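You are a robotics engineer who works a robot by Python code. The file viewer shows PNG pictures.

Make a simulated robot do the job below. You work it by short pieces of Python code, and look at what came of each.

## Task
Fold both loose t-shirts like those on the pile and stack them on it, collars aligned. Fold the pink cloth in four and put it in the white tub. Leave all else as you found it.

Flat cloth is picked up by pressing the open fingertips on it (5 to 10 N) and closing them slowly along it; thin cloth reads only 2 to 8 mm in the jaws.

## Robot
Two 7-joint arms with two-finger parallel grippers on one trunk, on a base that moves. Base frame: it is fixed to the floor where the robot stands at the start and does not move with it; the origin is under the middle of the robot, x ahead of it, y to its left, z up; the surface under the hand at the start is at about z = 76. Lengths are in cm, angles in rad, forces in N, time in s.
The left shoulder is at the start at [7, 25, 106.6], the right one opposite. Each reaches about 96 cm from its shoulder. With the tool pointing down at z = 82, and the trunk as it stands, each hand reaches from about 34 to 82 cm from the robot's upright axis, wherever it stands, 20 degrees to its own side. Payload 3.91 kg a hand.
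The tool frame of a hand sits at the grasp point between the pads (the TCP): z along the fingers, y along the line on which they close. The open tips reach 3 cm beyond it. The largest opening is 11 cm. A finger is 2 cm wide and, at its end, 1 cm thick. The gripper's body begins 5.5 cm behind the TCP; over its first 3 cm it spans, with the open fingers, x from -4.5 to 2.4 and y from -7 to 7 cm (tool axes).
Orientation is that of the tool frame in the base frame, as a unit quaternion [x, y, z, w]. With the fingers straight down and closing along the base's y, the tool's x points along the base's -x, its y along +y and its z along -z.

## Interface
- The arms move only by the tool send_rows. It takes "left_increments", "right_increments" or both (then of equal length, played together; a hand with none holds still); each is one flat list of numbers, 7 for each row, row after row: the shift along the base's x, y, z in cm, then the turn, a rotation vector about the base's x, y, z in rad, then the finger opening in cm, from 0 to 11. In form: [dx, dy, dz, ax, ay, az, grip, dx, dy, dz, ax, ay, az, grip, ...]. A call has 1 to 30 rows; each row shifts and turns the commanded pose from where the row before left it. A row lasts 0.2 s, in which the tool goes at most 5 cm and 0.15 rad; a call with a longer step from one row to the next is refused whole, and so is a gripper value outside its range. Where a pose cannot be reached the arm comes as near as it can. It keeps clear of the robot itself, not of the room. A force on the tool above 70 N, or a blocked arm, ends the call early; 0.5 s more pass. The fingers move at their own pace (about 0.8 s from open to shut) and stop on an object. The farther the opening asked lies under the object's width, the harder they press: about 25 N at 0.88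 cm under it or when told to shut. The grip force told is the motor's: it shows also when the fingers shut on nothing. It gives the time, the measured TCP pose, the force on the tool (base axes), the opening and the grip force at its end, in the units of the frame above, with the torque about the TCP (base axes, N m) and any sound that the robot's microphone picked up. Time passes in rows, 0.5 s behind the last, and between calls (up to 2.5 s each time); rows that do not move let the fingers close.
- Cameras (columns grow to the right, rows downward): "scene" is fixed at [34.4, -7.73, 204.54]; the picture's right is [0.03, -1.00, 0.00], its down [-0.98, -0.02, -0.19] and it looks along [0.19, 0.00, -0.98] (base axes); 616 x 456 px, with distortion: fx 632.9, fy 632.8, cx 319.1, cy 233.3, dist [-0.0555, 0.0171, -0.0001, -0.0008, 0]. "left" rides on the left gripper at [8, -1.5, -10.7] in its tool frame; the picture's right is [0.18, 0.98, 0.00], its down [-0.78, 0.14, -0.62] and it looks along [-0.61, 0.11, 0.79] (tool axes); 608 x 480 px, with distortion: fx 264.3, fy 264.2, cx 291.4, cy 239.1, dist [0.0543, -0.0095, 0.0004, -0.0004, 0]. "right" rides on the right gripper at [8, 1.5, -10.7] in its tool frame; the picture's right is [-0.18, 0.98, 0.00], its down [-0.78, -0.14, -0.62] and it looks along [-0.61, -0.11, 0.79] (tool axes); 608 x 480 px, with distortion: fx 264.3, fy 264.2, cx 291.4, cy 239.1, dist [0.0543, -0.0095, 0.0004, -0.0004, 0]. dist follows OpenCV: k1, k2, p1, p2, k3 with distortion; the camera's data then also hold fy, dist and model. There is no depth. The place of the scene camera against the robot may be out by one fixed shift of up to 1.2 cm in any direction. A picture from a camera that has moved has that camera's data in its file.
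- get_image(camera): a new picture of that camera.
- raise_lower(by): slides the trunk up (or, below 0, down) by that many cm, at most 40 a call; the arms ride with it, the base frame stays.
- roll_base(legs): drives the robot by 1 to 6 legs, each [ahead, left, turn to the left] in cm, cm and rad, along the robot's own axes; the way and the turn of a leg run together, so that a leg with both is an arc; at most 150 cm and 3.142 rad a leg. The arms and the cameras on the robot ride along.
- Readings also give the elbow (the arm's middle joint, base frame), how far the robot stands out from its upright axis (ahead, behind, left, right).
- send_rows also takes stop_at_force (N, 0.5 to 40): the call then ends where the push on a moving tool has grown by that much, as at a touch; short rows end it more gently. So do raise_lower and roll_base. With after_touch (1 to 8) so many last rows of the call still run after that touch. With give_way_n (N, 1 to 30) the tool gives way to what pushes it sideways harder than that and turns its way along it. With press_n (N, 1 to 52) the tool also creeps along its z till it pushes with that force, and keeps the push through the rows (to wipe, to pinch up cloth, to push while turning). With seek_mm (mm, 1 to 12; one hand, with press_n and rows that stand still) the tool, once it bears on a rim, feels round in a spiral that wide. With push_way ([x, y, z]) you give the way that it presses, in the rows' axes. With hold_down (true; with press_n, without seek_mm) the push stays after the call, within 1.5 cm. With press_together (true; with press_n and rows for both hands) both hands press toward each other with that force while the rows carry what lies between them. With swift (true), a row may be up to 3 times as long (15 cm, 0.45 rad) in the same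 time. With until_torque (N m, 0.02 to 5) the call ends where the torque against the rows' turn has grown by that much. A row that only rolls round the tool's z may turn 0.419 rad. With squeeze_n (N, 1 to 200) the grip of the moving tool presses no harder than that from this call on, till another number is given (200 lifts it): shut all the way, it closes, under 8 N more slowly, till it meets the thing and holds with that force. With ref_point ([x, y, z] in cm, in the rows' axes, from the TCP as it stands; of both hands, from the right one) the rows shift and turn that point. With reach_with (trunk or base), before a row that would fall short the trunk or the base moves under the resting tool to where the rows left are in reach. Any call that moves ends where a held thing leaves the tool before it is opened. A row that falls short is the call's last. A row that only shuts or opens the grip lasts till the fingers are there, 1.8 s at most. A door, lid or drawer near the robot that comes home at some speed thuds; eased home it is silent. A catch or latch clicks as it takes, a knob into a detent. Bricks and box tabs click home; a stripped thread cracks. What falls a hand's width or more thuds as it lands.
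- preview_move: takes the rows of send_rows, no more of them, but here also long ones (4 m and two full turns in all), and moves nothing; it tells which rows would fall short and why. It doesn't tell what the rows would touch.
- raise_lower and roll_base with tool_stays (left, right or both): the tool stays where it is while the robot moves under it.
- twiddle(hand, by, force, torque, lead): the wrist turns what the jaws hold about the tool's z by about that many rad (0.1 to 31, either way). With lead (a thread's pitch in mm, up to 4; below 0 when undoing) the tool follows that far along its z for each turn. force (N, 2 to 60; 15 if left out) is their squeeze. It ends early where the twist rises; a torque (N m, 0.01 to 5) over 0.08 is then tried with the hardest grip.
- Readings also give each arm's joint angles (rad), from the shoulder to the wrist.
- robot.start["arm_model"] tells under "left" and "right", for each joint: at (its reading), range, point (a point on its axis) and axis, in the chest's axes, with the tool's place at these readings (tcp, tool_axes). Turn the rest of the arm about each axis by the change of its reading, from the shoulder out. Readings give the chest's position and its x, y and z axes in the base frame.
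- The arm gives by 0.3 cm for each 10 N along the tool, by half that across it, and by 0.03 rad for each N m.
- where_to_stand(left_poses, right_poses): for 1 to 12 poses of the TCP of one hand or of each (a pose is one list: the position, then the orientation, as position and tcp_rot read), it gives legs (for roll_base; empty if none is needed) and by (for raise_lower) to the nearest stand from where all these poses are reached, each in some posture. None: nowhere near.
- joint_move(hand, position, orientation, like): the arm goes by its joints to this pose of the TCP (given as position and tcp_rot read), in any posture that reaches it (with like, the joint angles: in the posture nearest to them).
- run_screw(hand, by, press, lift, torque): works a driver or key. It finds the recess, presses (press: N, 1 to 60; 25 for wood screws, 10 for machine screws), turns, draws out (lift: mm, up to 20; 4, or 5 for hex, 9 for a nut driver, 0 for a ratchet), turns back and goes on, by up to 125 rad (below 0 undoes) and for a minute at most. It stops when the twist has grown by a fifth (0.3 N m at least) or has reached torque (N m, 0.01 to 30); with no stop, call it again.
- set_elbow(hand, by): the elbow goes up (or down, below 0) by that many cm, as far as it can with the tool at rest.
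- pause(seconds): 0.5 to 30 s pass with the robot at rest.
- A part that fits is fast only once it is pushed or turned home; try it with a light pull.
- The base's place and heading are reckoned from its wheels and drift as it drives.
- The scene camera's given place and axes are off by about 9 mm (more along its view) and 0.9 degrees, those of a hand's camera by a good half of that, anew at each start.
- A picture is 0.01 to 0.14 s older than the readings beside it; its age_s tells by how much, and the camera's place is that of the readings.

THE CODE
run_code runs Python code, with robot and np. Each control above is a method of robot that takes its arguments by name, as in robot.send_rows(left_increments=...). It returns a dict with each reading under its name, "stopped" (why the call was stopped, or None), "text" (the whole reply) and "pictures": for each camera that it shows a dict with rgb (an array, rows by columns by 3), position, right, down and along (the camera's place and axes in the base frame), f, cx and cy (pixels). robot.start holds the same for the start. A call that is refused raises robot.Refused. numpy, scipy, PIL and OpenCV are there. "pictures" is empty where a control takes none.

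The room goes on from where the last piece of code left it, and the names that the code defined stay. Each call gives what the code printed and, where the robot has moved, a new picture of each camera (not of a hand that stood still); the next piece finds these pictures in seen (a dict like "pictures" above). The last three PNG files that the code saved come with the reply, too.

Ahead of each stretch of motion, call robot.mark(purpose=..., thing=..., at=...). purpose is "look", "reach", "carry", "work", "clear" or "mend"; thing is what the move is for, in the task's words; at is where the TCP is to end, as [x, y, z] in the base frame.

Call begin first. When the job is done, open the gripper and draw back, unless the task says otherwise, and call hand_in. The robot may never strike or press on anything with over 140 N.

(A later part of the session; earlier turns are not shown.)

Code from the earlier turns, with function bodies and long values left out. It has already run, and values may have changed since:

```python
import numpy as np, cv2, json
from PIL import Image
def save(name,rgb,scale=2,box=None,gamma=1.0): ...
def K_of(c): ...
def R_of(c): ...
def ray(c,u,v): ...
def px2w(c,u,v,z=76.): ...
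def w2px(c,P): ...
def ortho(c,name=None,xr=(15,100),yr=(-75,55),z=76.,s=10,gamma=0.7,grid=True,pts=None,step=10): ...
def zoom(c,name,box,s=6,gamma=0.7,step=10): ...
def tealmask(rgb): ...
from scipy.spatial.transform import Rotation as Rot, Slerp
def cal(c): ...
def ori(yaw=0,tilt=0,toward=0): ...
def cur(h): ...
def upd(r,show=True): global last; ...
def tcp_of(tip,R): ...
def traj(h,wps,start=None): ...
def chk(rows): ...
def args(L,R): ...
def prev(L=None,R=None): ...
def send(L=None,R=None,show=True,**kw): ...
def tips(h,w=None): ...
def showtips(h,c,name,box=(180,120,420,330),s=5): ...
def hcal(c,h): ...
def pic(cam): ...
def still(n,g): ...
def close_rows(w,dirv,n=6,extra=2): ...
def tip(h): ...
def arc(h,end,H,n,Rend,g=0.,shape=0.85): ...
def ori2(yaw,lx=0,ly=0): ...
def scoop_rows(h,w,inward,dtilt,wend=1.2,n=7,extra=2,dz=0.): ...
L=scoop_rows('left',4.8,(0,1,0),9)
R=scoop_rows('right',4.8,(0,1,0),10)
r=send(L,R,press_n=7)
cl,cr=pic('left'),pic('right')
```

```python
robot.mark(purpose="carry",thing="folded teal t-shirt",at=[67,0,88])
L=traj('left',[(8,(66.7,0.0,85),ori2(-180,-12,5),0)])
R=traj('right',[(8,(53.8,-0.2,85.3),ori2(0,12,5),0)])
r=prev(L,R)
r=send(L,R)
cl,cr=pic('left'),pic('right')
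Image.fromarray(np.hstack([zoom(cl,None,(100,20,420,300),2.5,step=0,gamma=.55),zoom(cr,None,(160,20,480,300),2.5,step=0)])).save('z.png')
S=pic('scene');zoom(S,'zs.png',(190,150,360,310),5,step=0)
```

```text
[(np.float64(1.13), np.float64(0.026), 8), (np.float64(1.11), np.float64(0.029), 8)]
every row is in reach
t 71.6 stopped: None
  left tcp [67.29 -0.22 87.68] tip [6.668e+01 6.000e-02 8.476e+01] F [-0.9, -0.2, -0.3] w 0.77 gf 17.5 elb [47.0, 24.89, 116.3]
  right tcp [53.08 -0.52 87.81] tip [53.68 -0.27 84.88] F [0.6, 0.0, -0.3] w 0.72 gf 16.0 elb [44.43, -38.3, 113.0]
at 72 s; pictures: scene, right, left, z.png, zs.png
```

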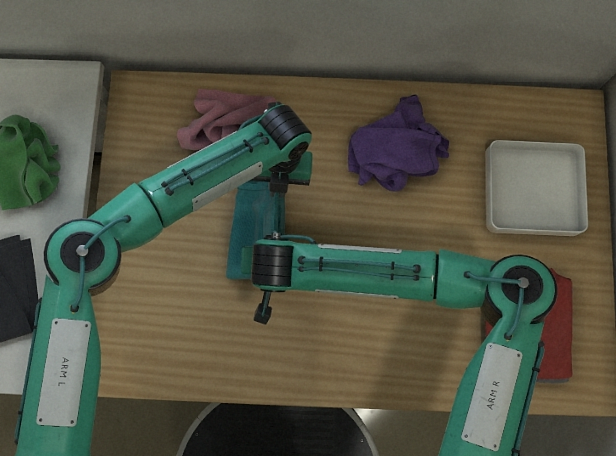

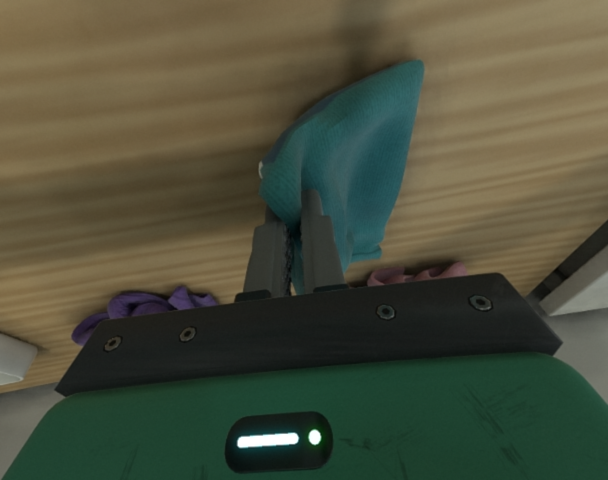

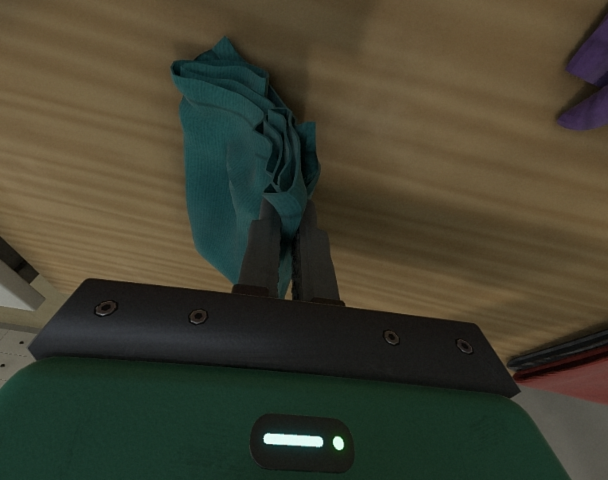

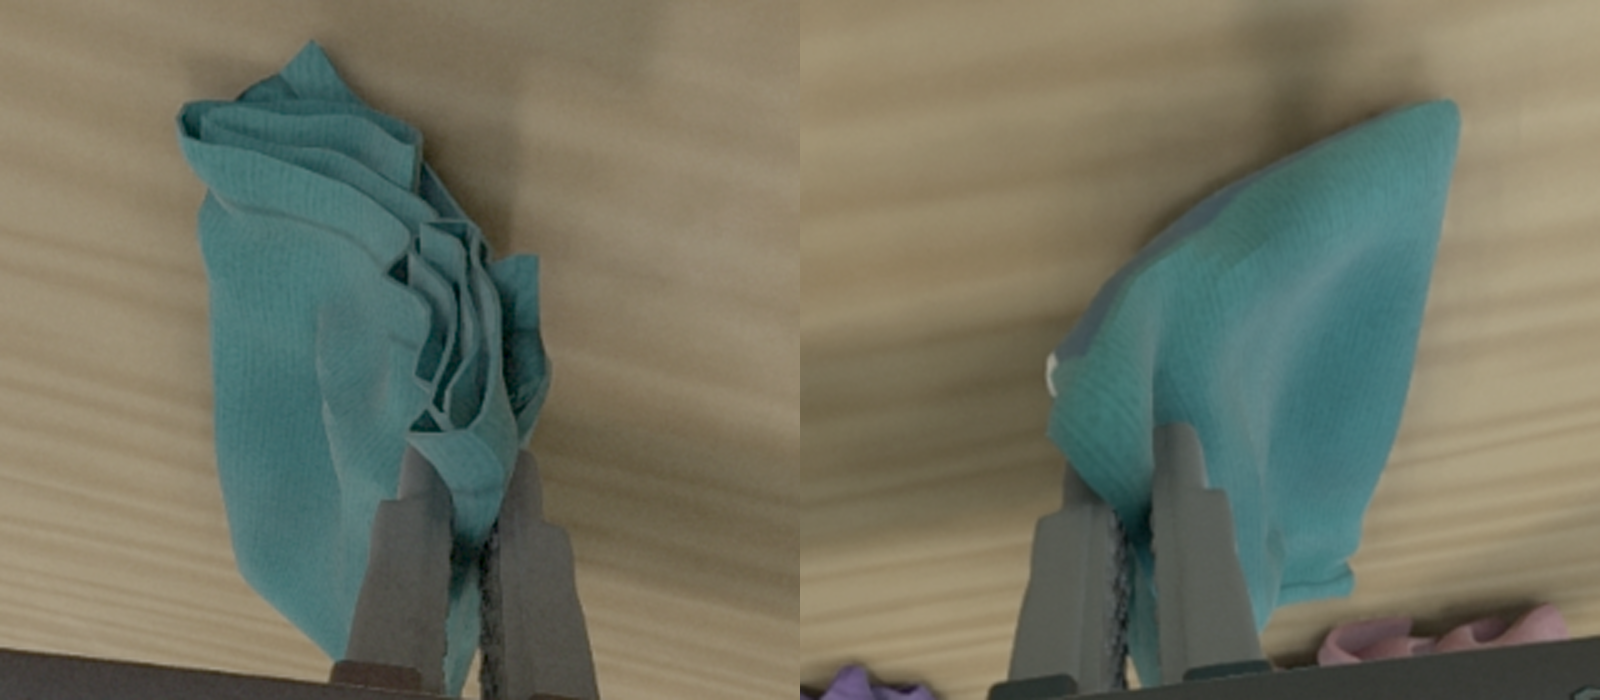

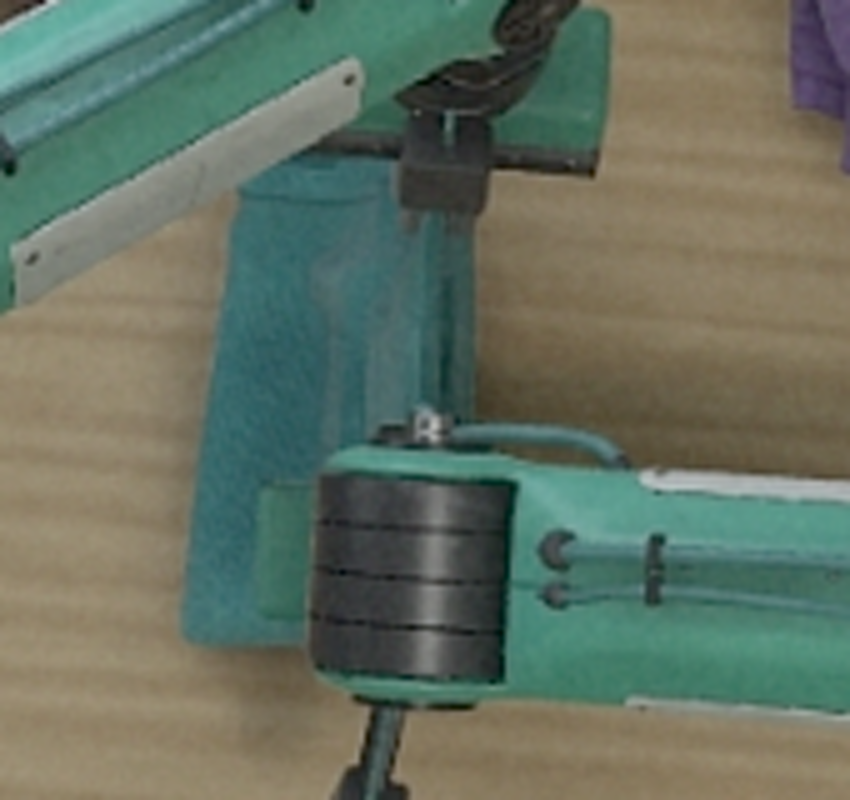

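```python
np.set_printoptions(suppress=True)
PHI=-np.pi/4; BD=np.array([-1.,4.,0])
RB=Rot.from_rotvec([0,0,PHI])
def back(q,R): return RB.inv().apply(np.array(q,float)-BD),RB.inv()*R
def pairw(mid,tilt,sep=13.0,lean=12):
    mid=np.array(mid,float)
    return (mid+[sep/2,0,0],ori2(-180,-lean,tilt)),(mid-[sep/2,0,-0.1],ori2(0,lean,tilt))
W=[(12,(39,-44,99),-15),(8,(42.9,-59,93.5),-35),(10,(42.9,-45.5,81.5),-48)]
wl=[(n,*back(*pairw(m,t)[0]),0) for n,m,t in W]; wr=[(n,*back(*pairw(m,t)[1]),0) for n,m,t in W]
for a,b in zip(wl,wr): print(a[1].round(1),b[1].round(1))
L=traj('left',wl);R=traj('right',wr)
r=prev(L,R)
```

```text
[66.8 -1.1 99. ] [ 57.6 -10.3  99.1]
[80.2 -8.9 93.5] [ 71.  -18.1  93.6]
[70.6  0.6 81.5] [61.4 -8.6 81.6]
[(np.float64(3.34), np.float64(0.077), 30), (np.float64(3.34), np.float64(0.066), 30)]
every row is in reach
at 72 s; pictures: scene
```

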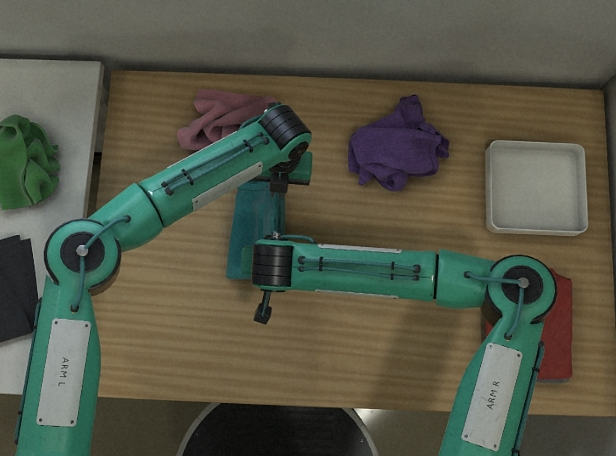

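```python
def pairrot(mid,ang,tilt,sep=13.0,lean=12):
    Rz=Rot.from_euler('z',ang,degrees=True);mid=np.array(mid,float)
    return (mid+Rz.apply([sep/2,0,0]),Rz*ori2(-180,-lean,tilt)),(mid+Rz.apply([-sep/2,0,0.1]),Rz*ori2(0,lean,tilt))
W=[(5,(60.3,0.5,92),3,-3),(5,(61,-2,97.5),24,-10),(5,(62.2,-5.7,99),45,-15)]
L=traj('left',[(n,*pairrot(m,a,t)[0],0) for n,m,a,t in W]);R=traj('right',[(n,*pairrot(m,a,t)[1],0) for n,m,a,t in W])
r=prev(L,R)
if 'every row is in reach' in r['text']:
    robot.mark(purpose="carry",thing="folded teal t-shirt",at=[46,-44,102])
    r=send(L,R); print(r['stands out'])
```

```text
[(np.float64(1.63), np.float64(0.082), 15), (np.float64(1.69), np.float64(0.072), 15)]
every row is in reach
t 75.1 stopped: None
  left tcp [ 66.68  -0.09 101.82] tip [66.8  -1.08 98.99] F [-0.7, -0.8, -0.4] w 0.77 gf 17.6 elb [44.9, 36.89, 124.01]
  right tcp [ 56.62 -10.16 101.93] tip [ 57.59 -10.29  99.09] F [0.4, 0.1, -0.8] w 0.7 gf 15.4 elb [41.29, -45.1, 123.4]
[73.0, 29.0, 44.0, 52.0]
at 76 s; pictures: scene, right, left
```

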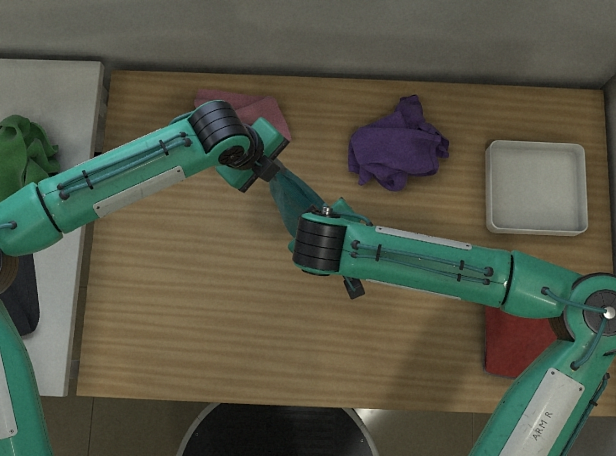

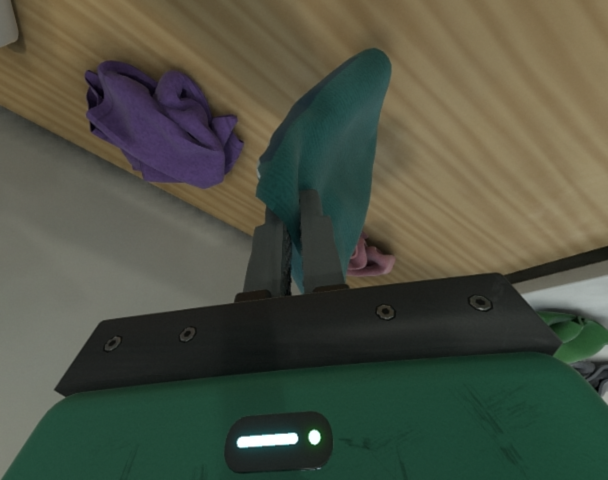

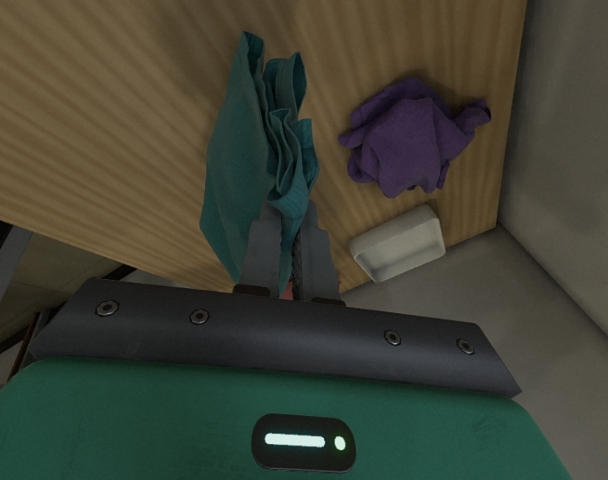

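```python
PV=[hcal(seen['left'],'left'),hcal(seen['right'],'right')]
r=upd(robot.roll_base(legs=[[-2.5,3.4,-0.785]])); print(r['text'])
S=pic('scene');ortho(S,'o_s.png',s=11,z=79)
cl,cr=pic('left'),pic('right')
a=ortho(cl,None,s=14,xr=(22,70),yr=(-72,-25),z=79,step=5);b=ortho(cr,None,s=14,xr=(22,70),yr=(-72,-25),z=79,step=5)
Image.fromarray(np.hstack([a,b])).save('o.png')
```

```text
t 79.5 stopped: None
  left tcp [ 45.92 -43.57 101.75] tip [ 45.3  -44.34  98.92] F [-0.6, -0.4, -0.7] w 0.77 gf 17.7 elb [56.81, -2.1, 123.99]
  right tcp [ 31.71 -43.47 101.88] tip [ 32.3  -44.24  99.04] F [0.6, 0.2, -0.7] w 0.7 gf 15.4 elb [-4.09, -57.09, 123.3]
t: 79.5
left_position: [45.92, -43.57, 101.75]
left_tcp_rot: [0.986, 0.012, -0.107, 0.129]
left_contact_force: [-0.6, -0.4, -0.7]
left_torque: [0.05, -0.06, 0.06]
left_width: 0.77
left_gripper_force: 17.7
left_joint angles: [1.723, 0.347, -1.766, 1.403, 1.883, -1.148, -1.333]
left_elbow: [56.81, -2.1, 123.99]
right_position: [31.71, -43.47, 101.88]
right_tcp_rot: [0.014, 0.986, -0.129, 0.102]
right_contact_force: [0.6, 0.2, -0.7]
right_torque: [-0.03, 0.06, 0.01]
right_width: 0.7
right_gripper_force: 15.4
right_joint angles: [1.714, 0.578, -1.696, 1.976, 1.326, -1.464, 0.656]
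right_elbow: [-4.09, -57.09, 123.3]
trunk travel left (down, up): [-62.1, 31.9]
robot x, y, heading: [-0.9, 3.99, -0.791]
stands out: [73.0, 29.0, 44.0, 52.0]
chest position: [-0.53, 3.55, 118.58]
chest axes: [[0.7028, -0.7114, -0.0049], [0.7114, 0.7028, 0.0001], [0.0034, -0.0036, 1.0]]
at 80 s; pictures: scene, right, left, o_s.png, o.png
```

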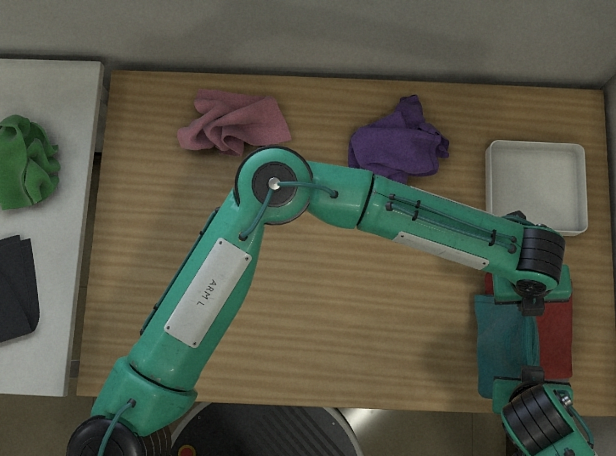

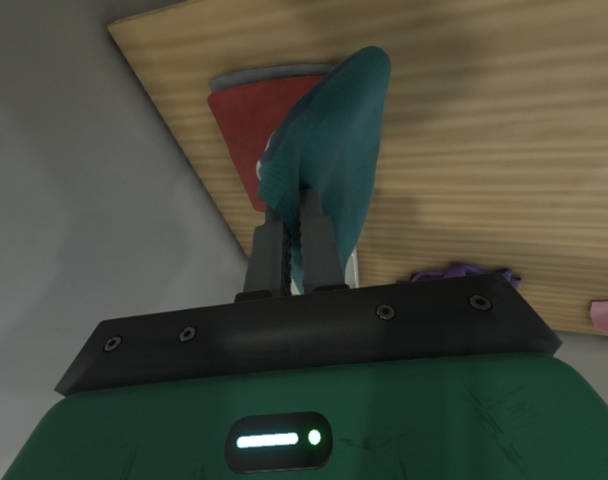

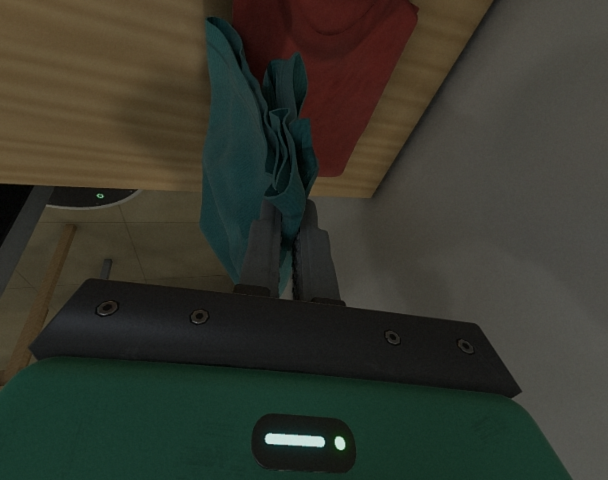

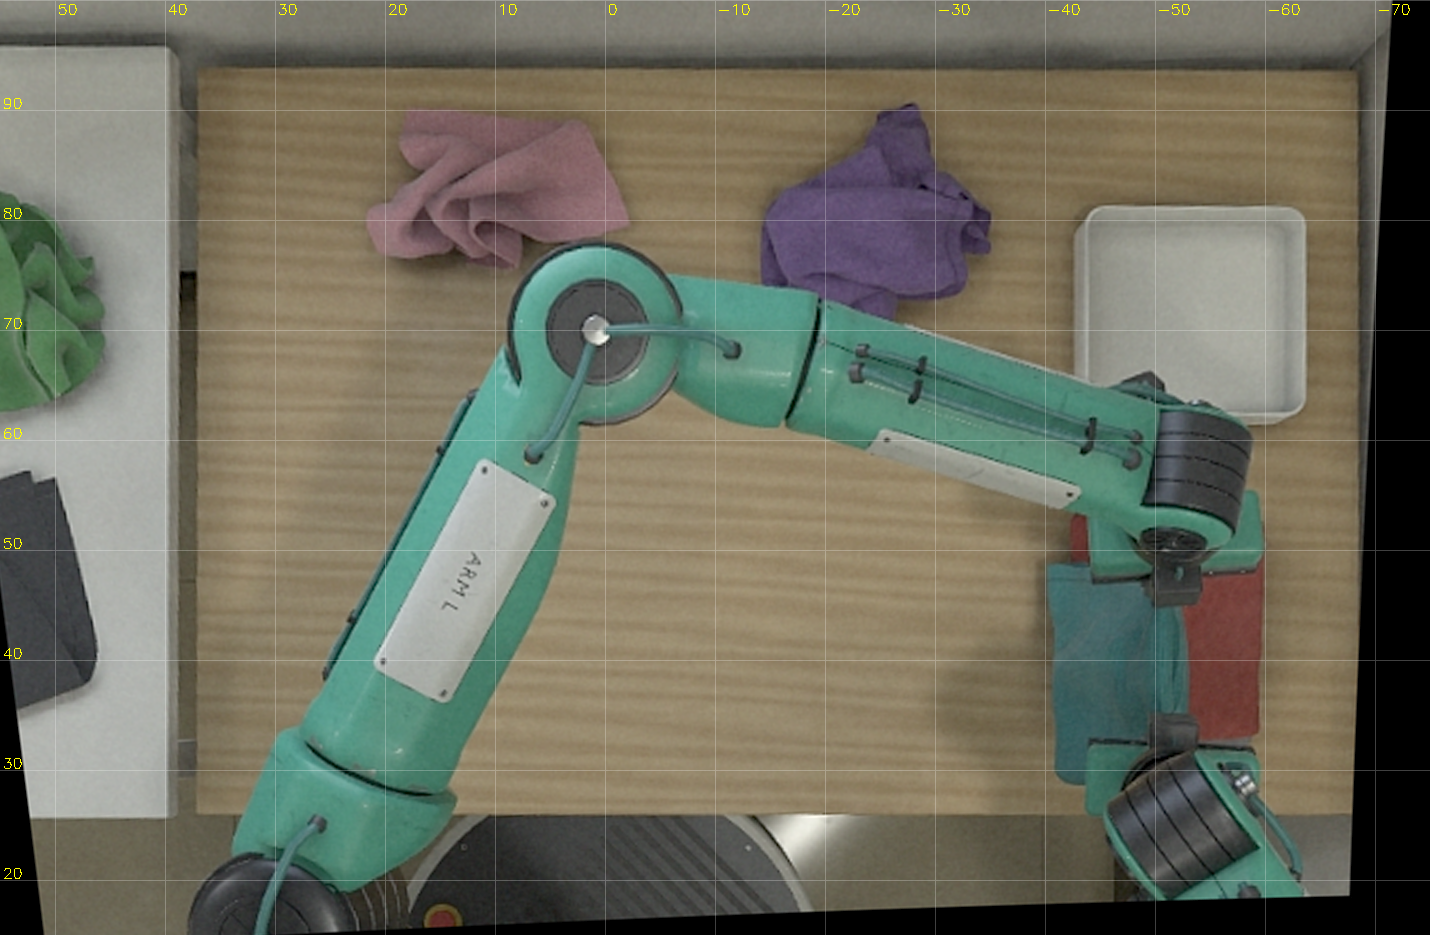

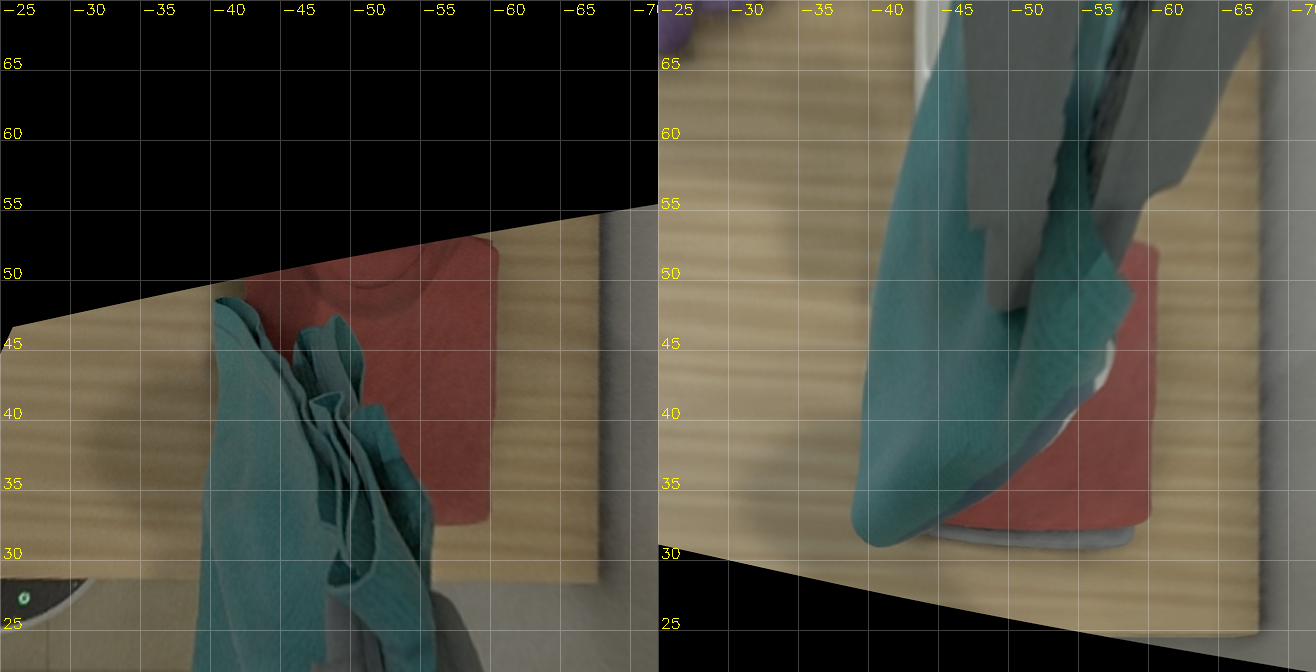

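```python
def pairmove(W,sep=13.0,lean=12):
    return traj('left',[(n,*pairw(m,t,sep,lean)[0],g) for n,m,t,g in W]),traj('right',[(n,*pairw(m,t,sep,lean)[1],g) for n,m,t,g in W])
L,R=pairmove([(5,(41,-53,98),-32,0),(6,(42.7,-60.5,94.5),-48,0)])
r=prev(L,R)
if 'every row is in reach' in r['text']:
    robot.mark(purpose="carry",thing="folded teal t-shirt",at=[50,-43.5,83.5])
    r=send(L,R)
    S=pic('scene');zoom(S,'zs.png',(440,220,616,420),5)
    cl,cr=pic('left'),pic('right')
```

```text
[(np.float64(1.81), np.float64(0.06), 11), (np.float64(1.85), np.float64(0.06), 11)]
every row is in reach
t 83.5 stopped: None
  left tcp [ 49.59 -58.32  96.42] tip [ 49.18 -60.54  94.45] F [-0.4, -0.3, -0.4] w 0.74 gf 17.7 elb [53.8, -7.21, 114.99]
  right tcp [ 35.82 -58.25  96.57] tip [ 36.23 -60.47  94.6 ] F [0.1, 0.2, -1.1] w 0.67 gf 15.0 elb [0.19, -56.0, 121.91]
at 84 s; pictures: scene, right, left, zs.png
```

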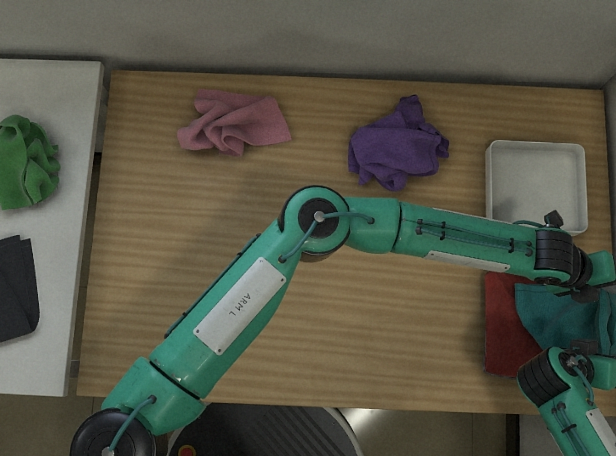

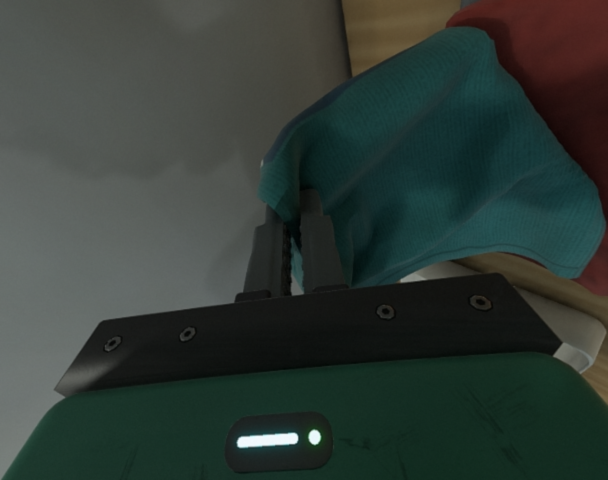

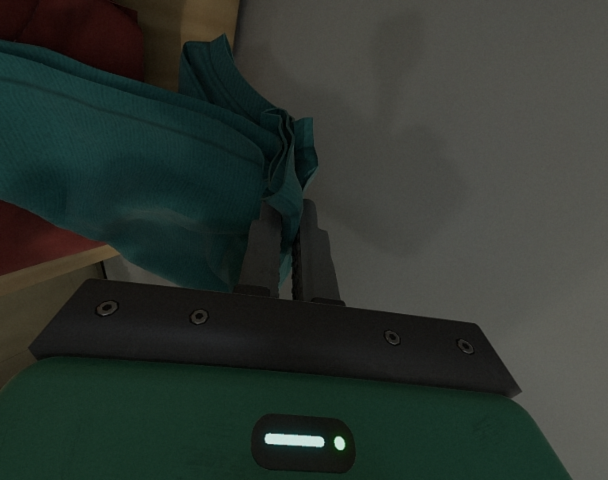

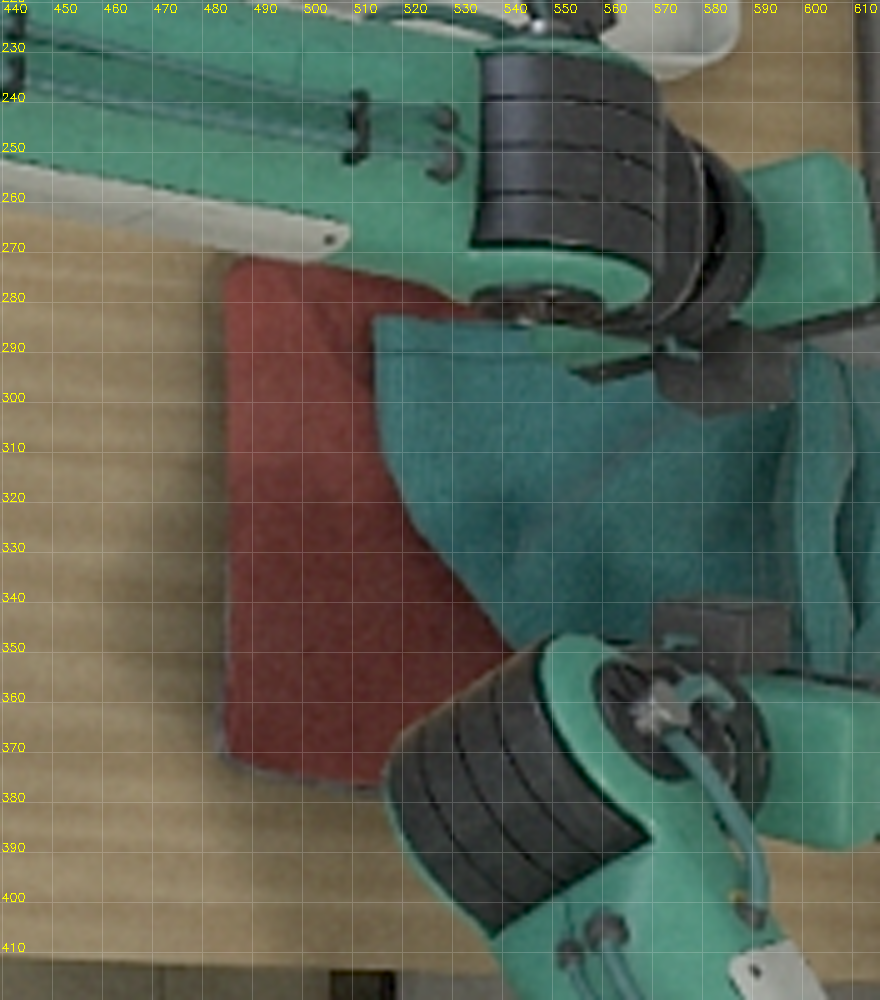

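```python
def tri(*obs):
    A=np.zeros((3,3));b=np.zeros(3);rs=[]
    for c,u,v in obs:
        d=ray(c,u,v);o=np.array(c['position']);M=np.eye(3)-np.outer(d,d);A+=M;b+=M@o;rs.append((M,o))
    X=np.linalg.solve(A,b); return X.round(1),[round(float(np.linalg.norm(M@(X-o))),2) for M,o in rs]
print('hem corner',tri((S,514.5,283),(cr,577,278)))
print(cr['position'],cl['position'])
for z in(79,81,83,85): print(z,'near bottom',px2w(cr,480,30,z).round(1),'collar bottom',px2w(cl,185,45,z).round(1),px2w(cl,225,36,z).round(1),'scene edge',px2w(S,542,350,z).round(1))
zoom(cl,'zl.png',(0,0,400,330),3,gamma=.55,step=20);zoom(cr,'zr.png',(220,0,608,330),3,gamma=.55,step=20)
```

```text
hem corner (array([ 51.1, -47.8,  80.6]), [0.01, 0.01])
[ 26.572506 -49.500682 100.99187 ] [ 58.962785 -49.668223 100.812391]
79 near bottom [ 33.6 -57.7  79. ] collar bottom [ 51.8 -63.2  79. ] [ 52.8 -66.7  79. ] scene edge [ 38.3 -53.6  79. ]
81 near bottom [ 33. -57.  81.] collar bottom [ 52.5 -62.   81. ] [ 53.4 -65.2  81. ] scene edge [ 38.2 -52.9  81. ]
83 near bottom [ 32.3 -56.2  83. ] collar bottom [ 53.1 -60.7  83. ] [ 53.9 -63.6  83. ] scene edge [ 38.2 -52.2  83. ]
85 near bottom [ 31.7 -55.5  85. ] collar bottom [ 53.8 -59.5  85. ] [ 54.5 -62.   85. ] scene edge [ 38.2 -51.5  85. ]
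at 84 s; pictures: zl.png, zr.png
```

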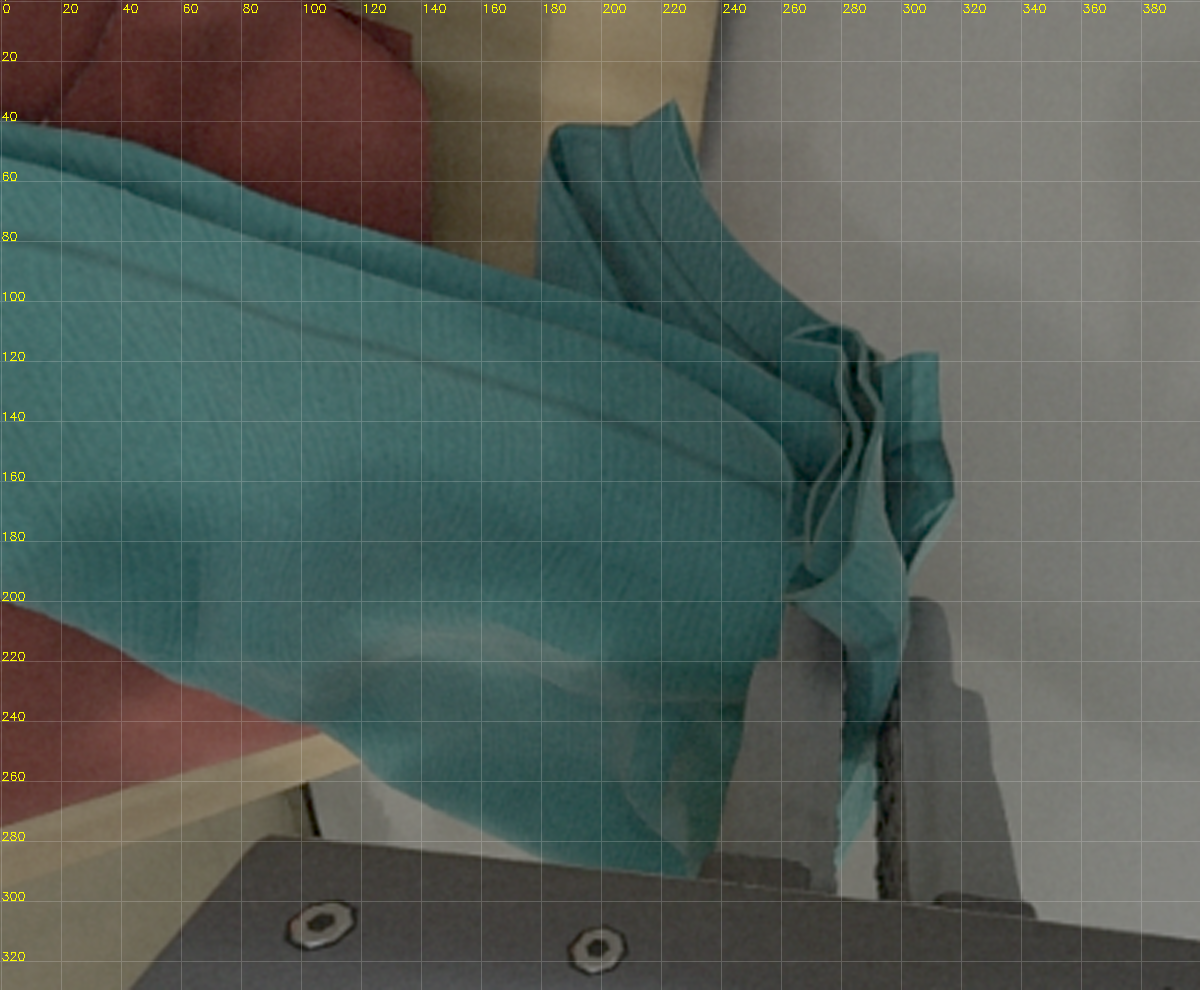

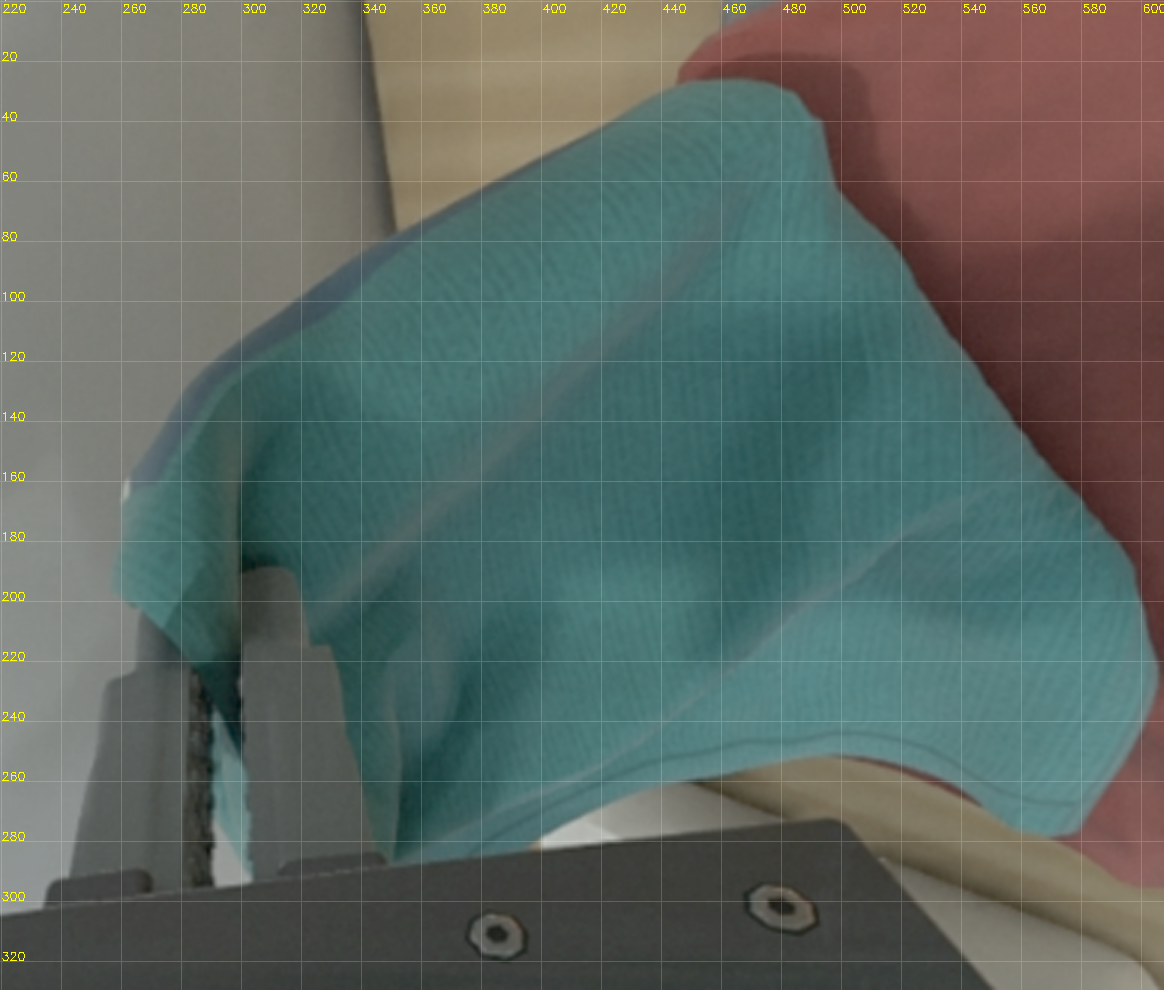

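```python
L,R=pairmove([(4,(42.7,-63.2,94.6),-48,0),(4,(42.7,-59.8,92.8),-48,0),(4,(42.7,-53.6,90.6),-48,0),(4,(42.7,-48.8,86.2),-50,0),(4,(42.7,-46.2,82.4),-52,0)])
r=prev(L,R)
if 'every row is in reach' in r['text']:
    robot.mark(purpose="carry",thing="folded teal t-shirt",at=[50,-43.8,84.2])
    r=send(L,R)
    S=pic('scene');ortho(S,'o_p.png',s=22,xr=(22,62),yr=(-70,-30),z=81,step=5)
    cl,cr=pic('left'),pic('right')
```

```text
[(np.float64(1.79), np.float64(0.009), 20), (np.float64(1.79), np.float64(0.009), 20)]
every row is in reach
t 89.0 stopped: None
  left tcp [ 49.6  -43.83  84.29] tip [ 49.2 -46.2  82.5] F [-0.8, -0.1, -0.2] w 0.74 gf 17.9 elb [58.99, 5.31, 109.31]
  right tcp [ 35.72 -43.84  84.34] tip [ 36.12 -46.21  82.55] F [0.6, -0.1, -0.6] w 0.67 gf 15.5 elb [9.01, -50.99, 113.21]
at 90 s; pictures: scene, right, left, o_p.png
```

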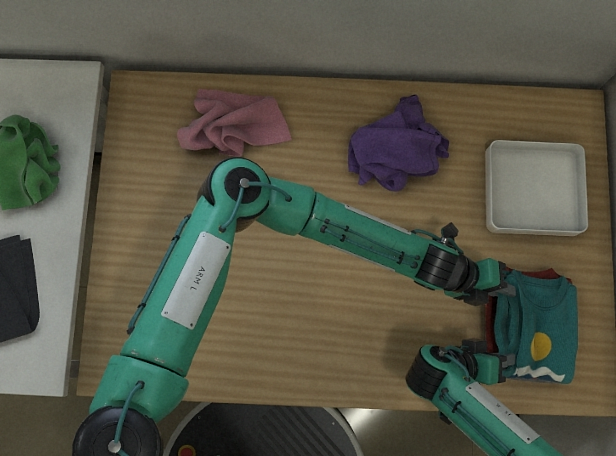

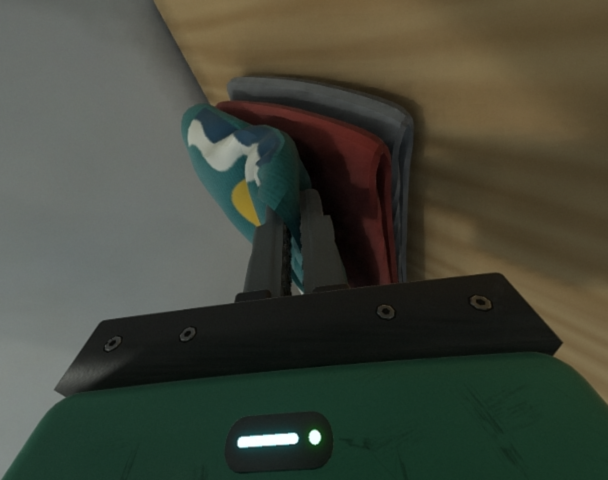

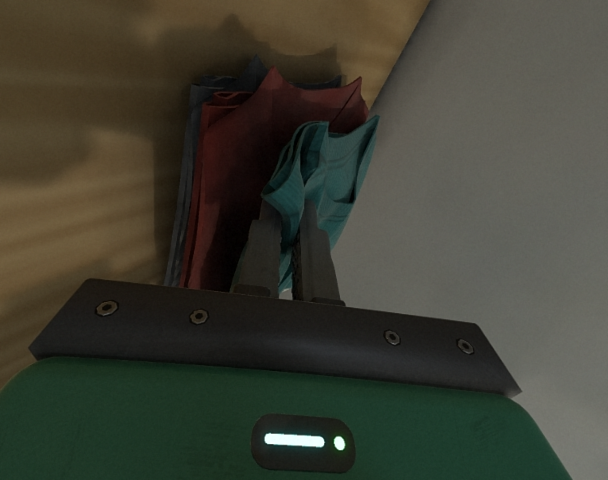

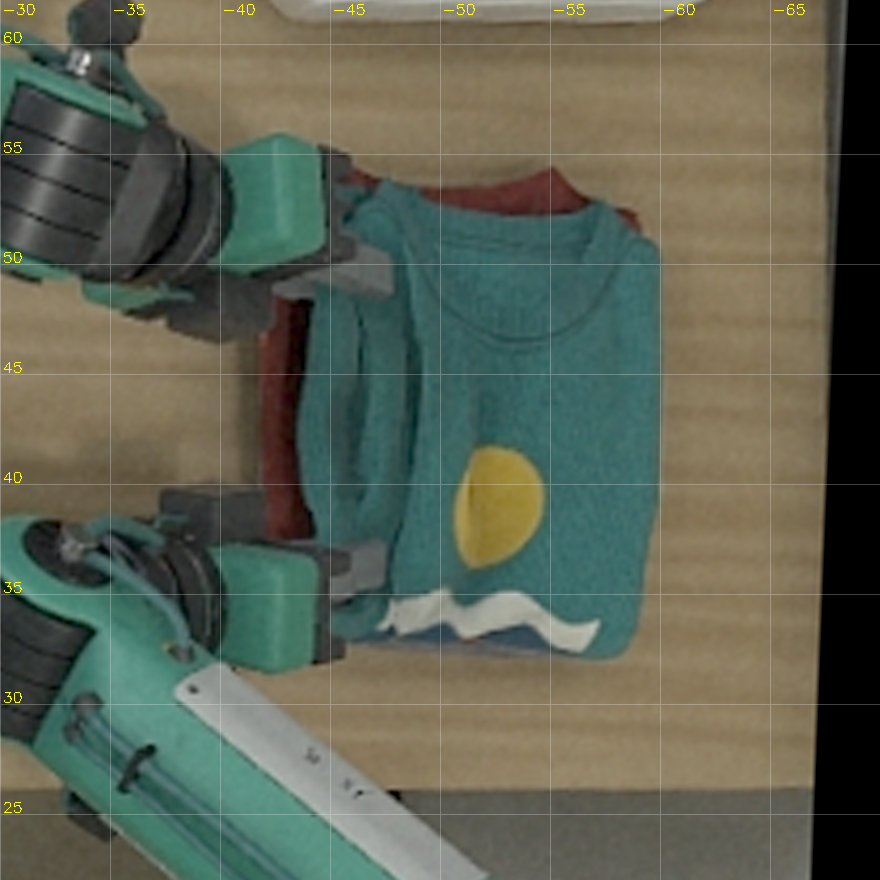

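```python
L,R=pairmove([(5,(43.5,-44.3,81.9),-54,0)],sep=13.3)
r=prev(L,R); r=send(L,R,show=False)
robot.mark(purpose="clear",thing="folded teal t-shirt",at=[50,-32,90])
L,R=pairmove([(3,(43.5,-44.2,82.0),-54,2.8),(4,(43.5,-39.5,82.6),-54,3.2),(5,(44,-33,88),-40,4)],sep=13.3)
r=prev(L,R); r=send(L,R)
S=pic('scene');ortho(S,'o_p.png',s=22,xr=(22,62),yr=(-70,-30),z=81.5,step=5)
cl,cr=pic('left'),pic('right')
Image.fromarray(np.hstack([zoom(cl,None,(150,0,500,300),2,step=0,gamma=.55),zoom(cr,None,(80,0,430,300),2,step=0)])).save('z.png')
```

```text
[(np.float64(0.45), np.float64(0.006), 5), (np.float64(0.44), np.float64(0.006), 5)]
every row is in reach
[(np.float64(2.06), np.float64(0.049), 12), (np.float64(2.06), np.float64(0.049), 12)]
every row is in reach
t 94.3 stopped: None
  left tcp [ 51.15 -31.02  90.2 ] tip [ 50.65 -32.94  87.95] F [-0.2, -0.3, -0.2] w 3.96 gf 0.0 elb [61.79, 15.19, 117.61]
  right tcp [ 36.89 -31.07  90.3 ] tip [ 37.37 -33.    88.06] F [0.3, 0.3, -0.9] w 3.96 gf 0.0 elb [13.7, -47.7, 116.49]
at 94 s; pictures: scene, right, left, o_p.png, z.png
```

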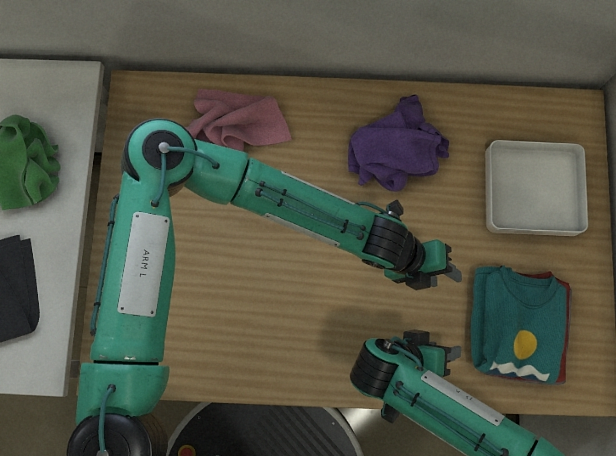

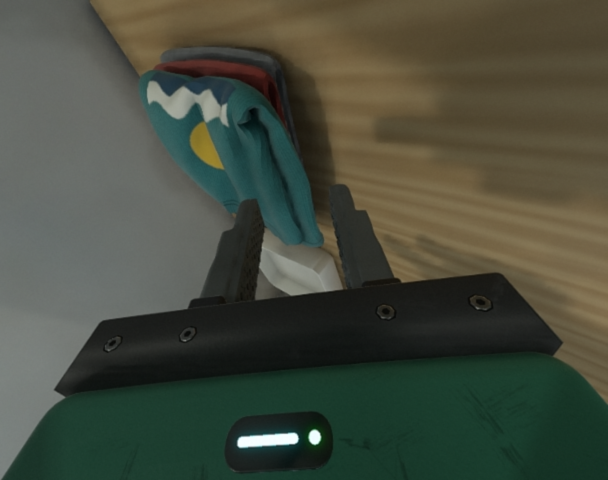

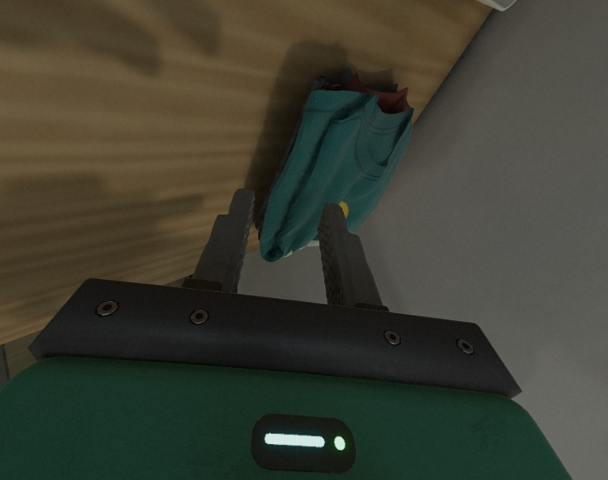

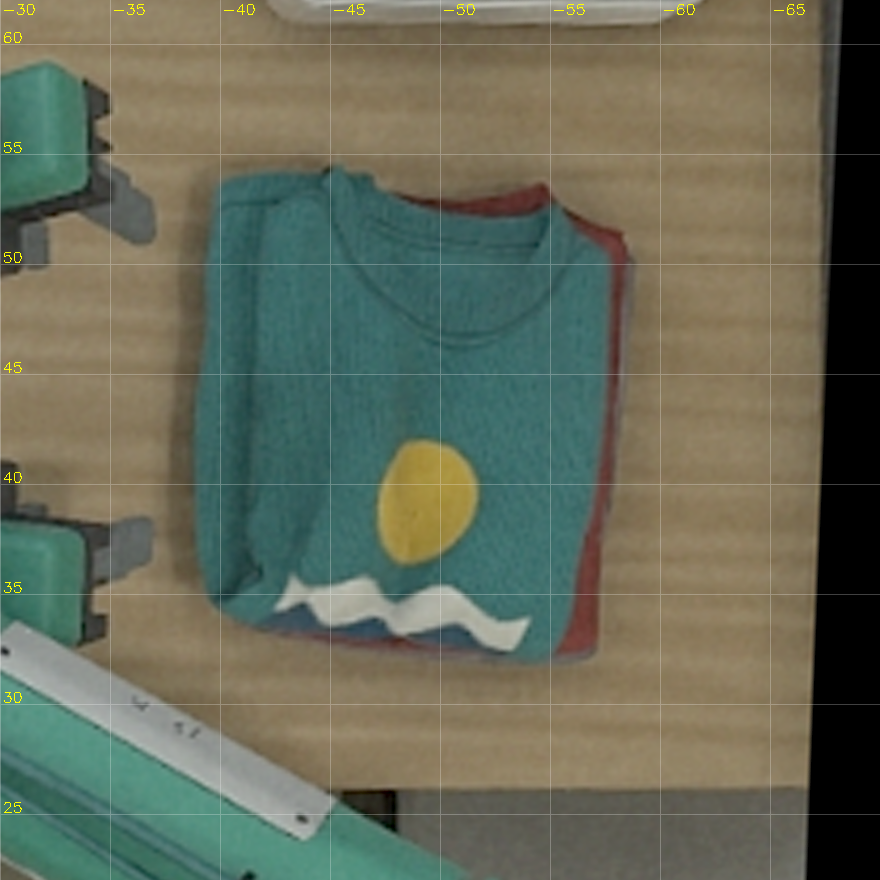

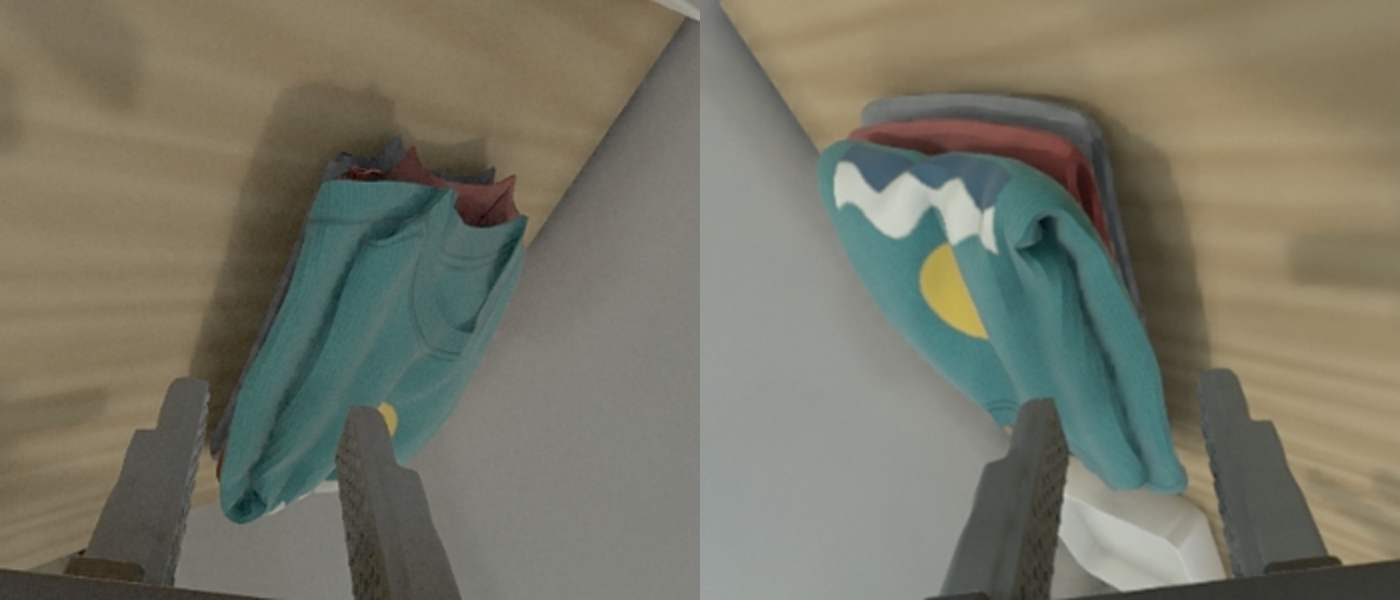

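```python
def blob(c,fn):
    a=np.array(c['rgb']).astype(float); m=fn(a[...,0],a[...,1],a[...,2]).astype(np.uint8)
    n,l,s,ce=cv2.connectedComponentsWithStats(m); i=1+np.argmax(s[1:,4]); return ce[i],s[i]
yel=lambda r,g,b:(r>100)&(b<0.4*r)&(g>0.65*r)
print(blob(S,yel),blob(cr,yel))
print('white right end',tri((S,545,381),(cr,149,100)),'white left',tri((S,491,367),(cr,228,122)))
print('collar tips',tri((S,555.5,277),(cl,413,108)),tri((S,502,266),(cl,377,95)),'neck',tri((S,532,305),(cl,380,168)))
print('hem corner',tri((S,477,269),(cl,313,91)))
zoom(S,'zs.png',(465,255,585,395),7)
Spur=S
ortho(S,'o_p.png',s=36,xr=(66,94),yr=(-39,-11),z=78,step=2,gamma=0.55)
a=zoom(PV[0],None,(325,65,505,205),5,gamma=.5,step=20);b=zoom(PV[1],None,(75,50,255,190),5,gamma=.6,step=20)
Image.fromarray(np.hstack([a,b])).save('z.png')
```

```text
(array([524.40941176, 344.23294118]), array([515, 331,  21,  27, 425], dtype=int32)) (array([204.11363636, 145.64123377]), array([192, 124,  29,  43, 616], dtype=int32))
white right end (array([ 32.7, -52.2,  84.2]), [0.21, 0.21]) white left (array([ 34.8, -42.2,  83.8]), [0.05, 0.05])
collar tips (array([ 52.8, -56.1,  80.8]), [0.16, 0.16]) (array([ 54.5, -45.1,  82.3]), [0.37, 0.37]) neck (array([ 47.2, -50.6,  83.6]), [0.65, 0.65])
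hem corner (array([ 53.8, -40.6,  79.7]), [0.01, 0.01])
at 94 s; pictures: zs.png, o_p.png, z.png
```

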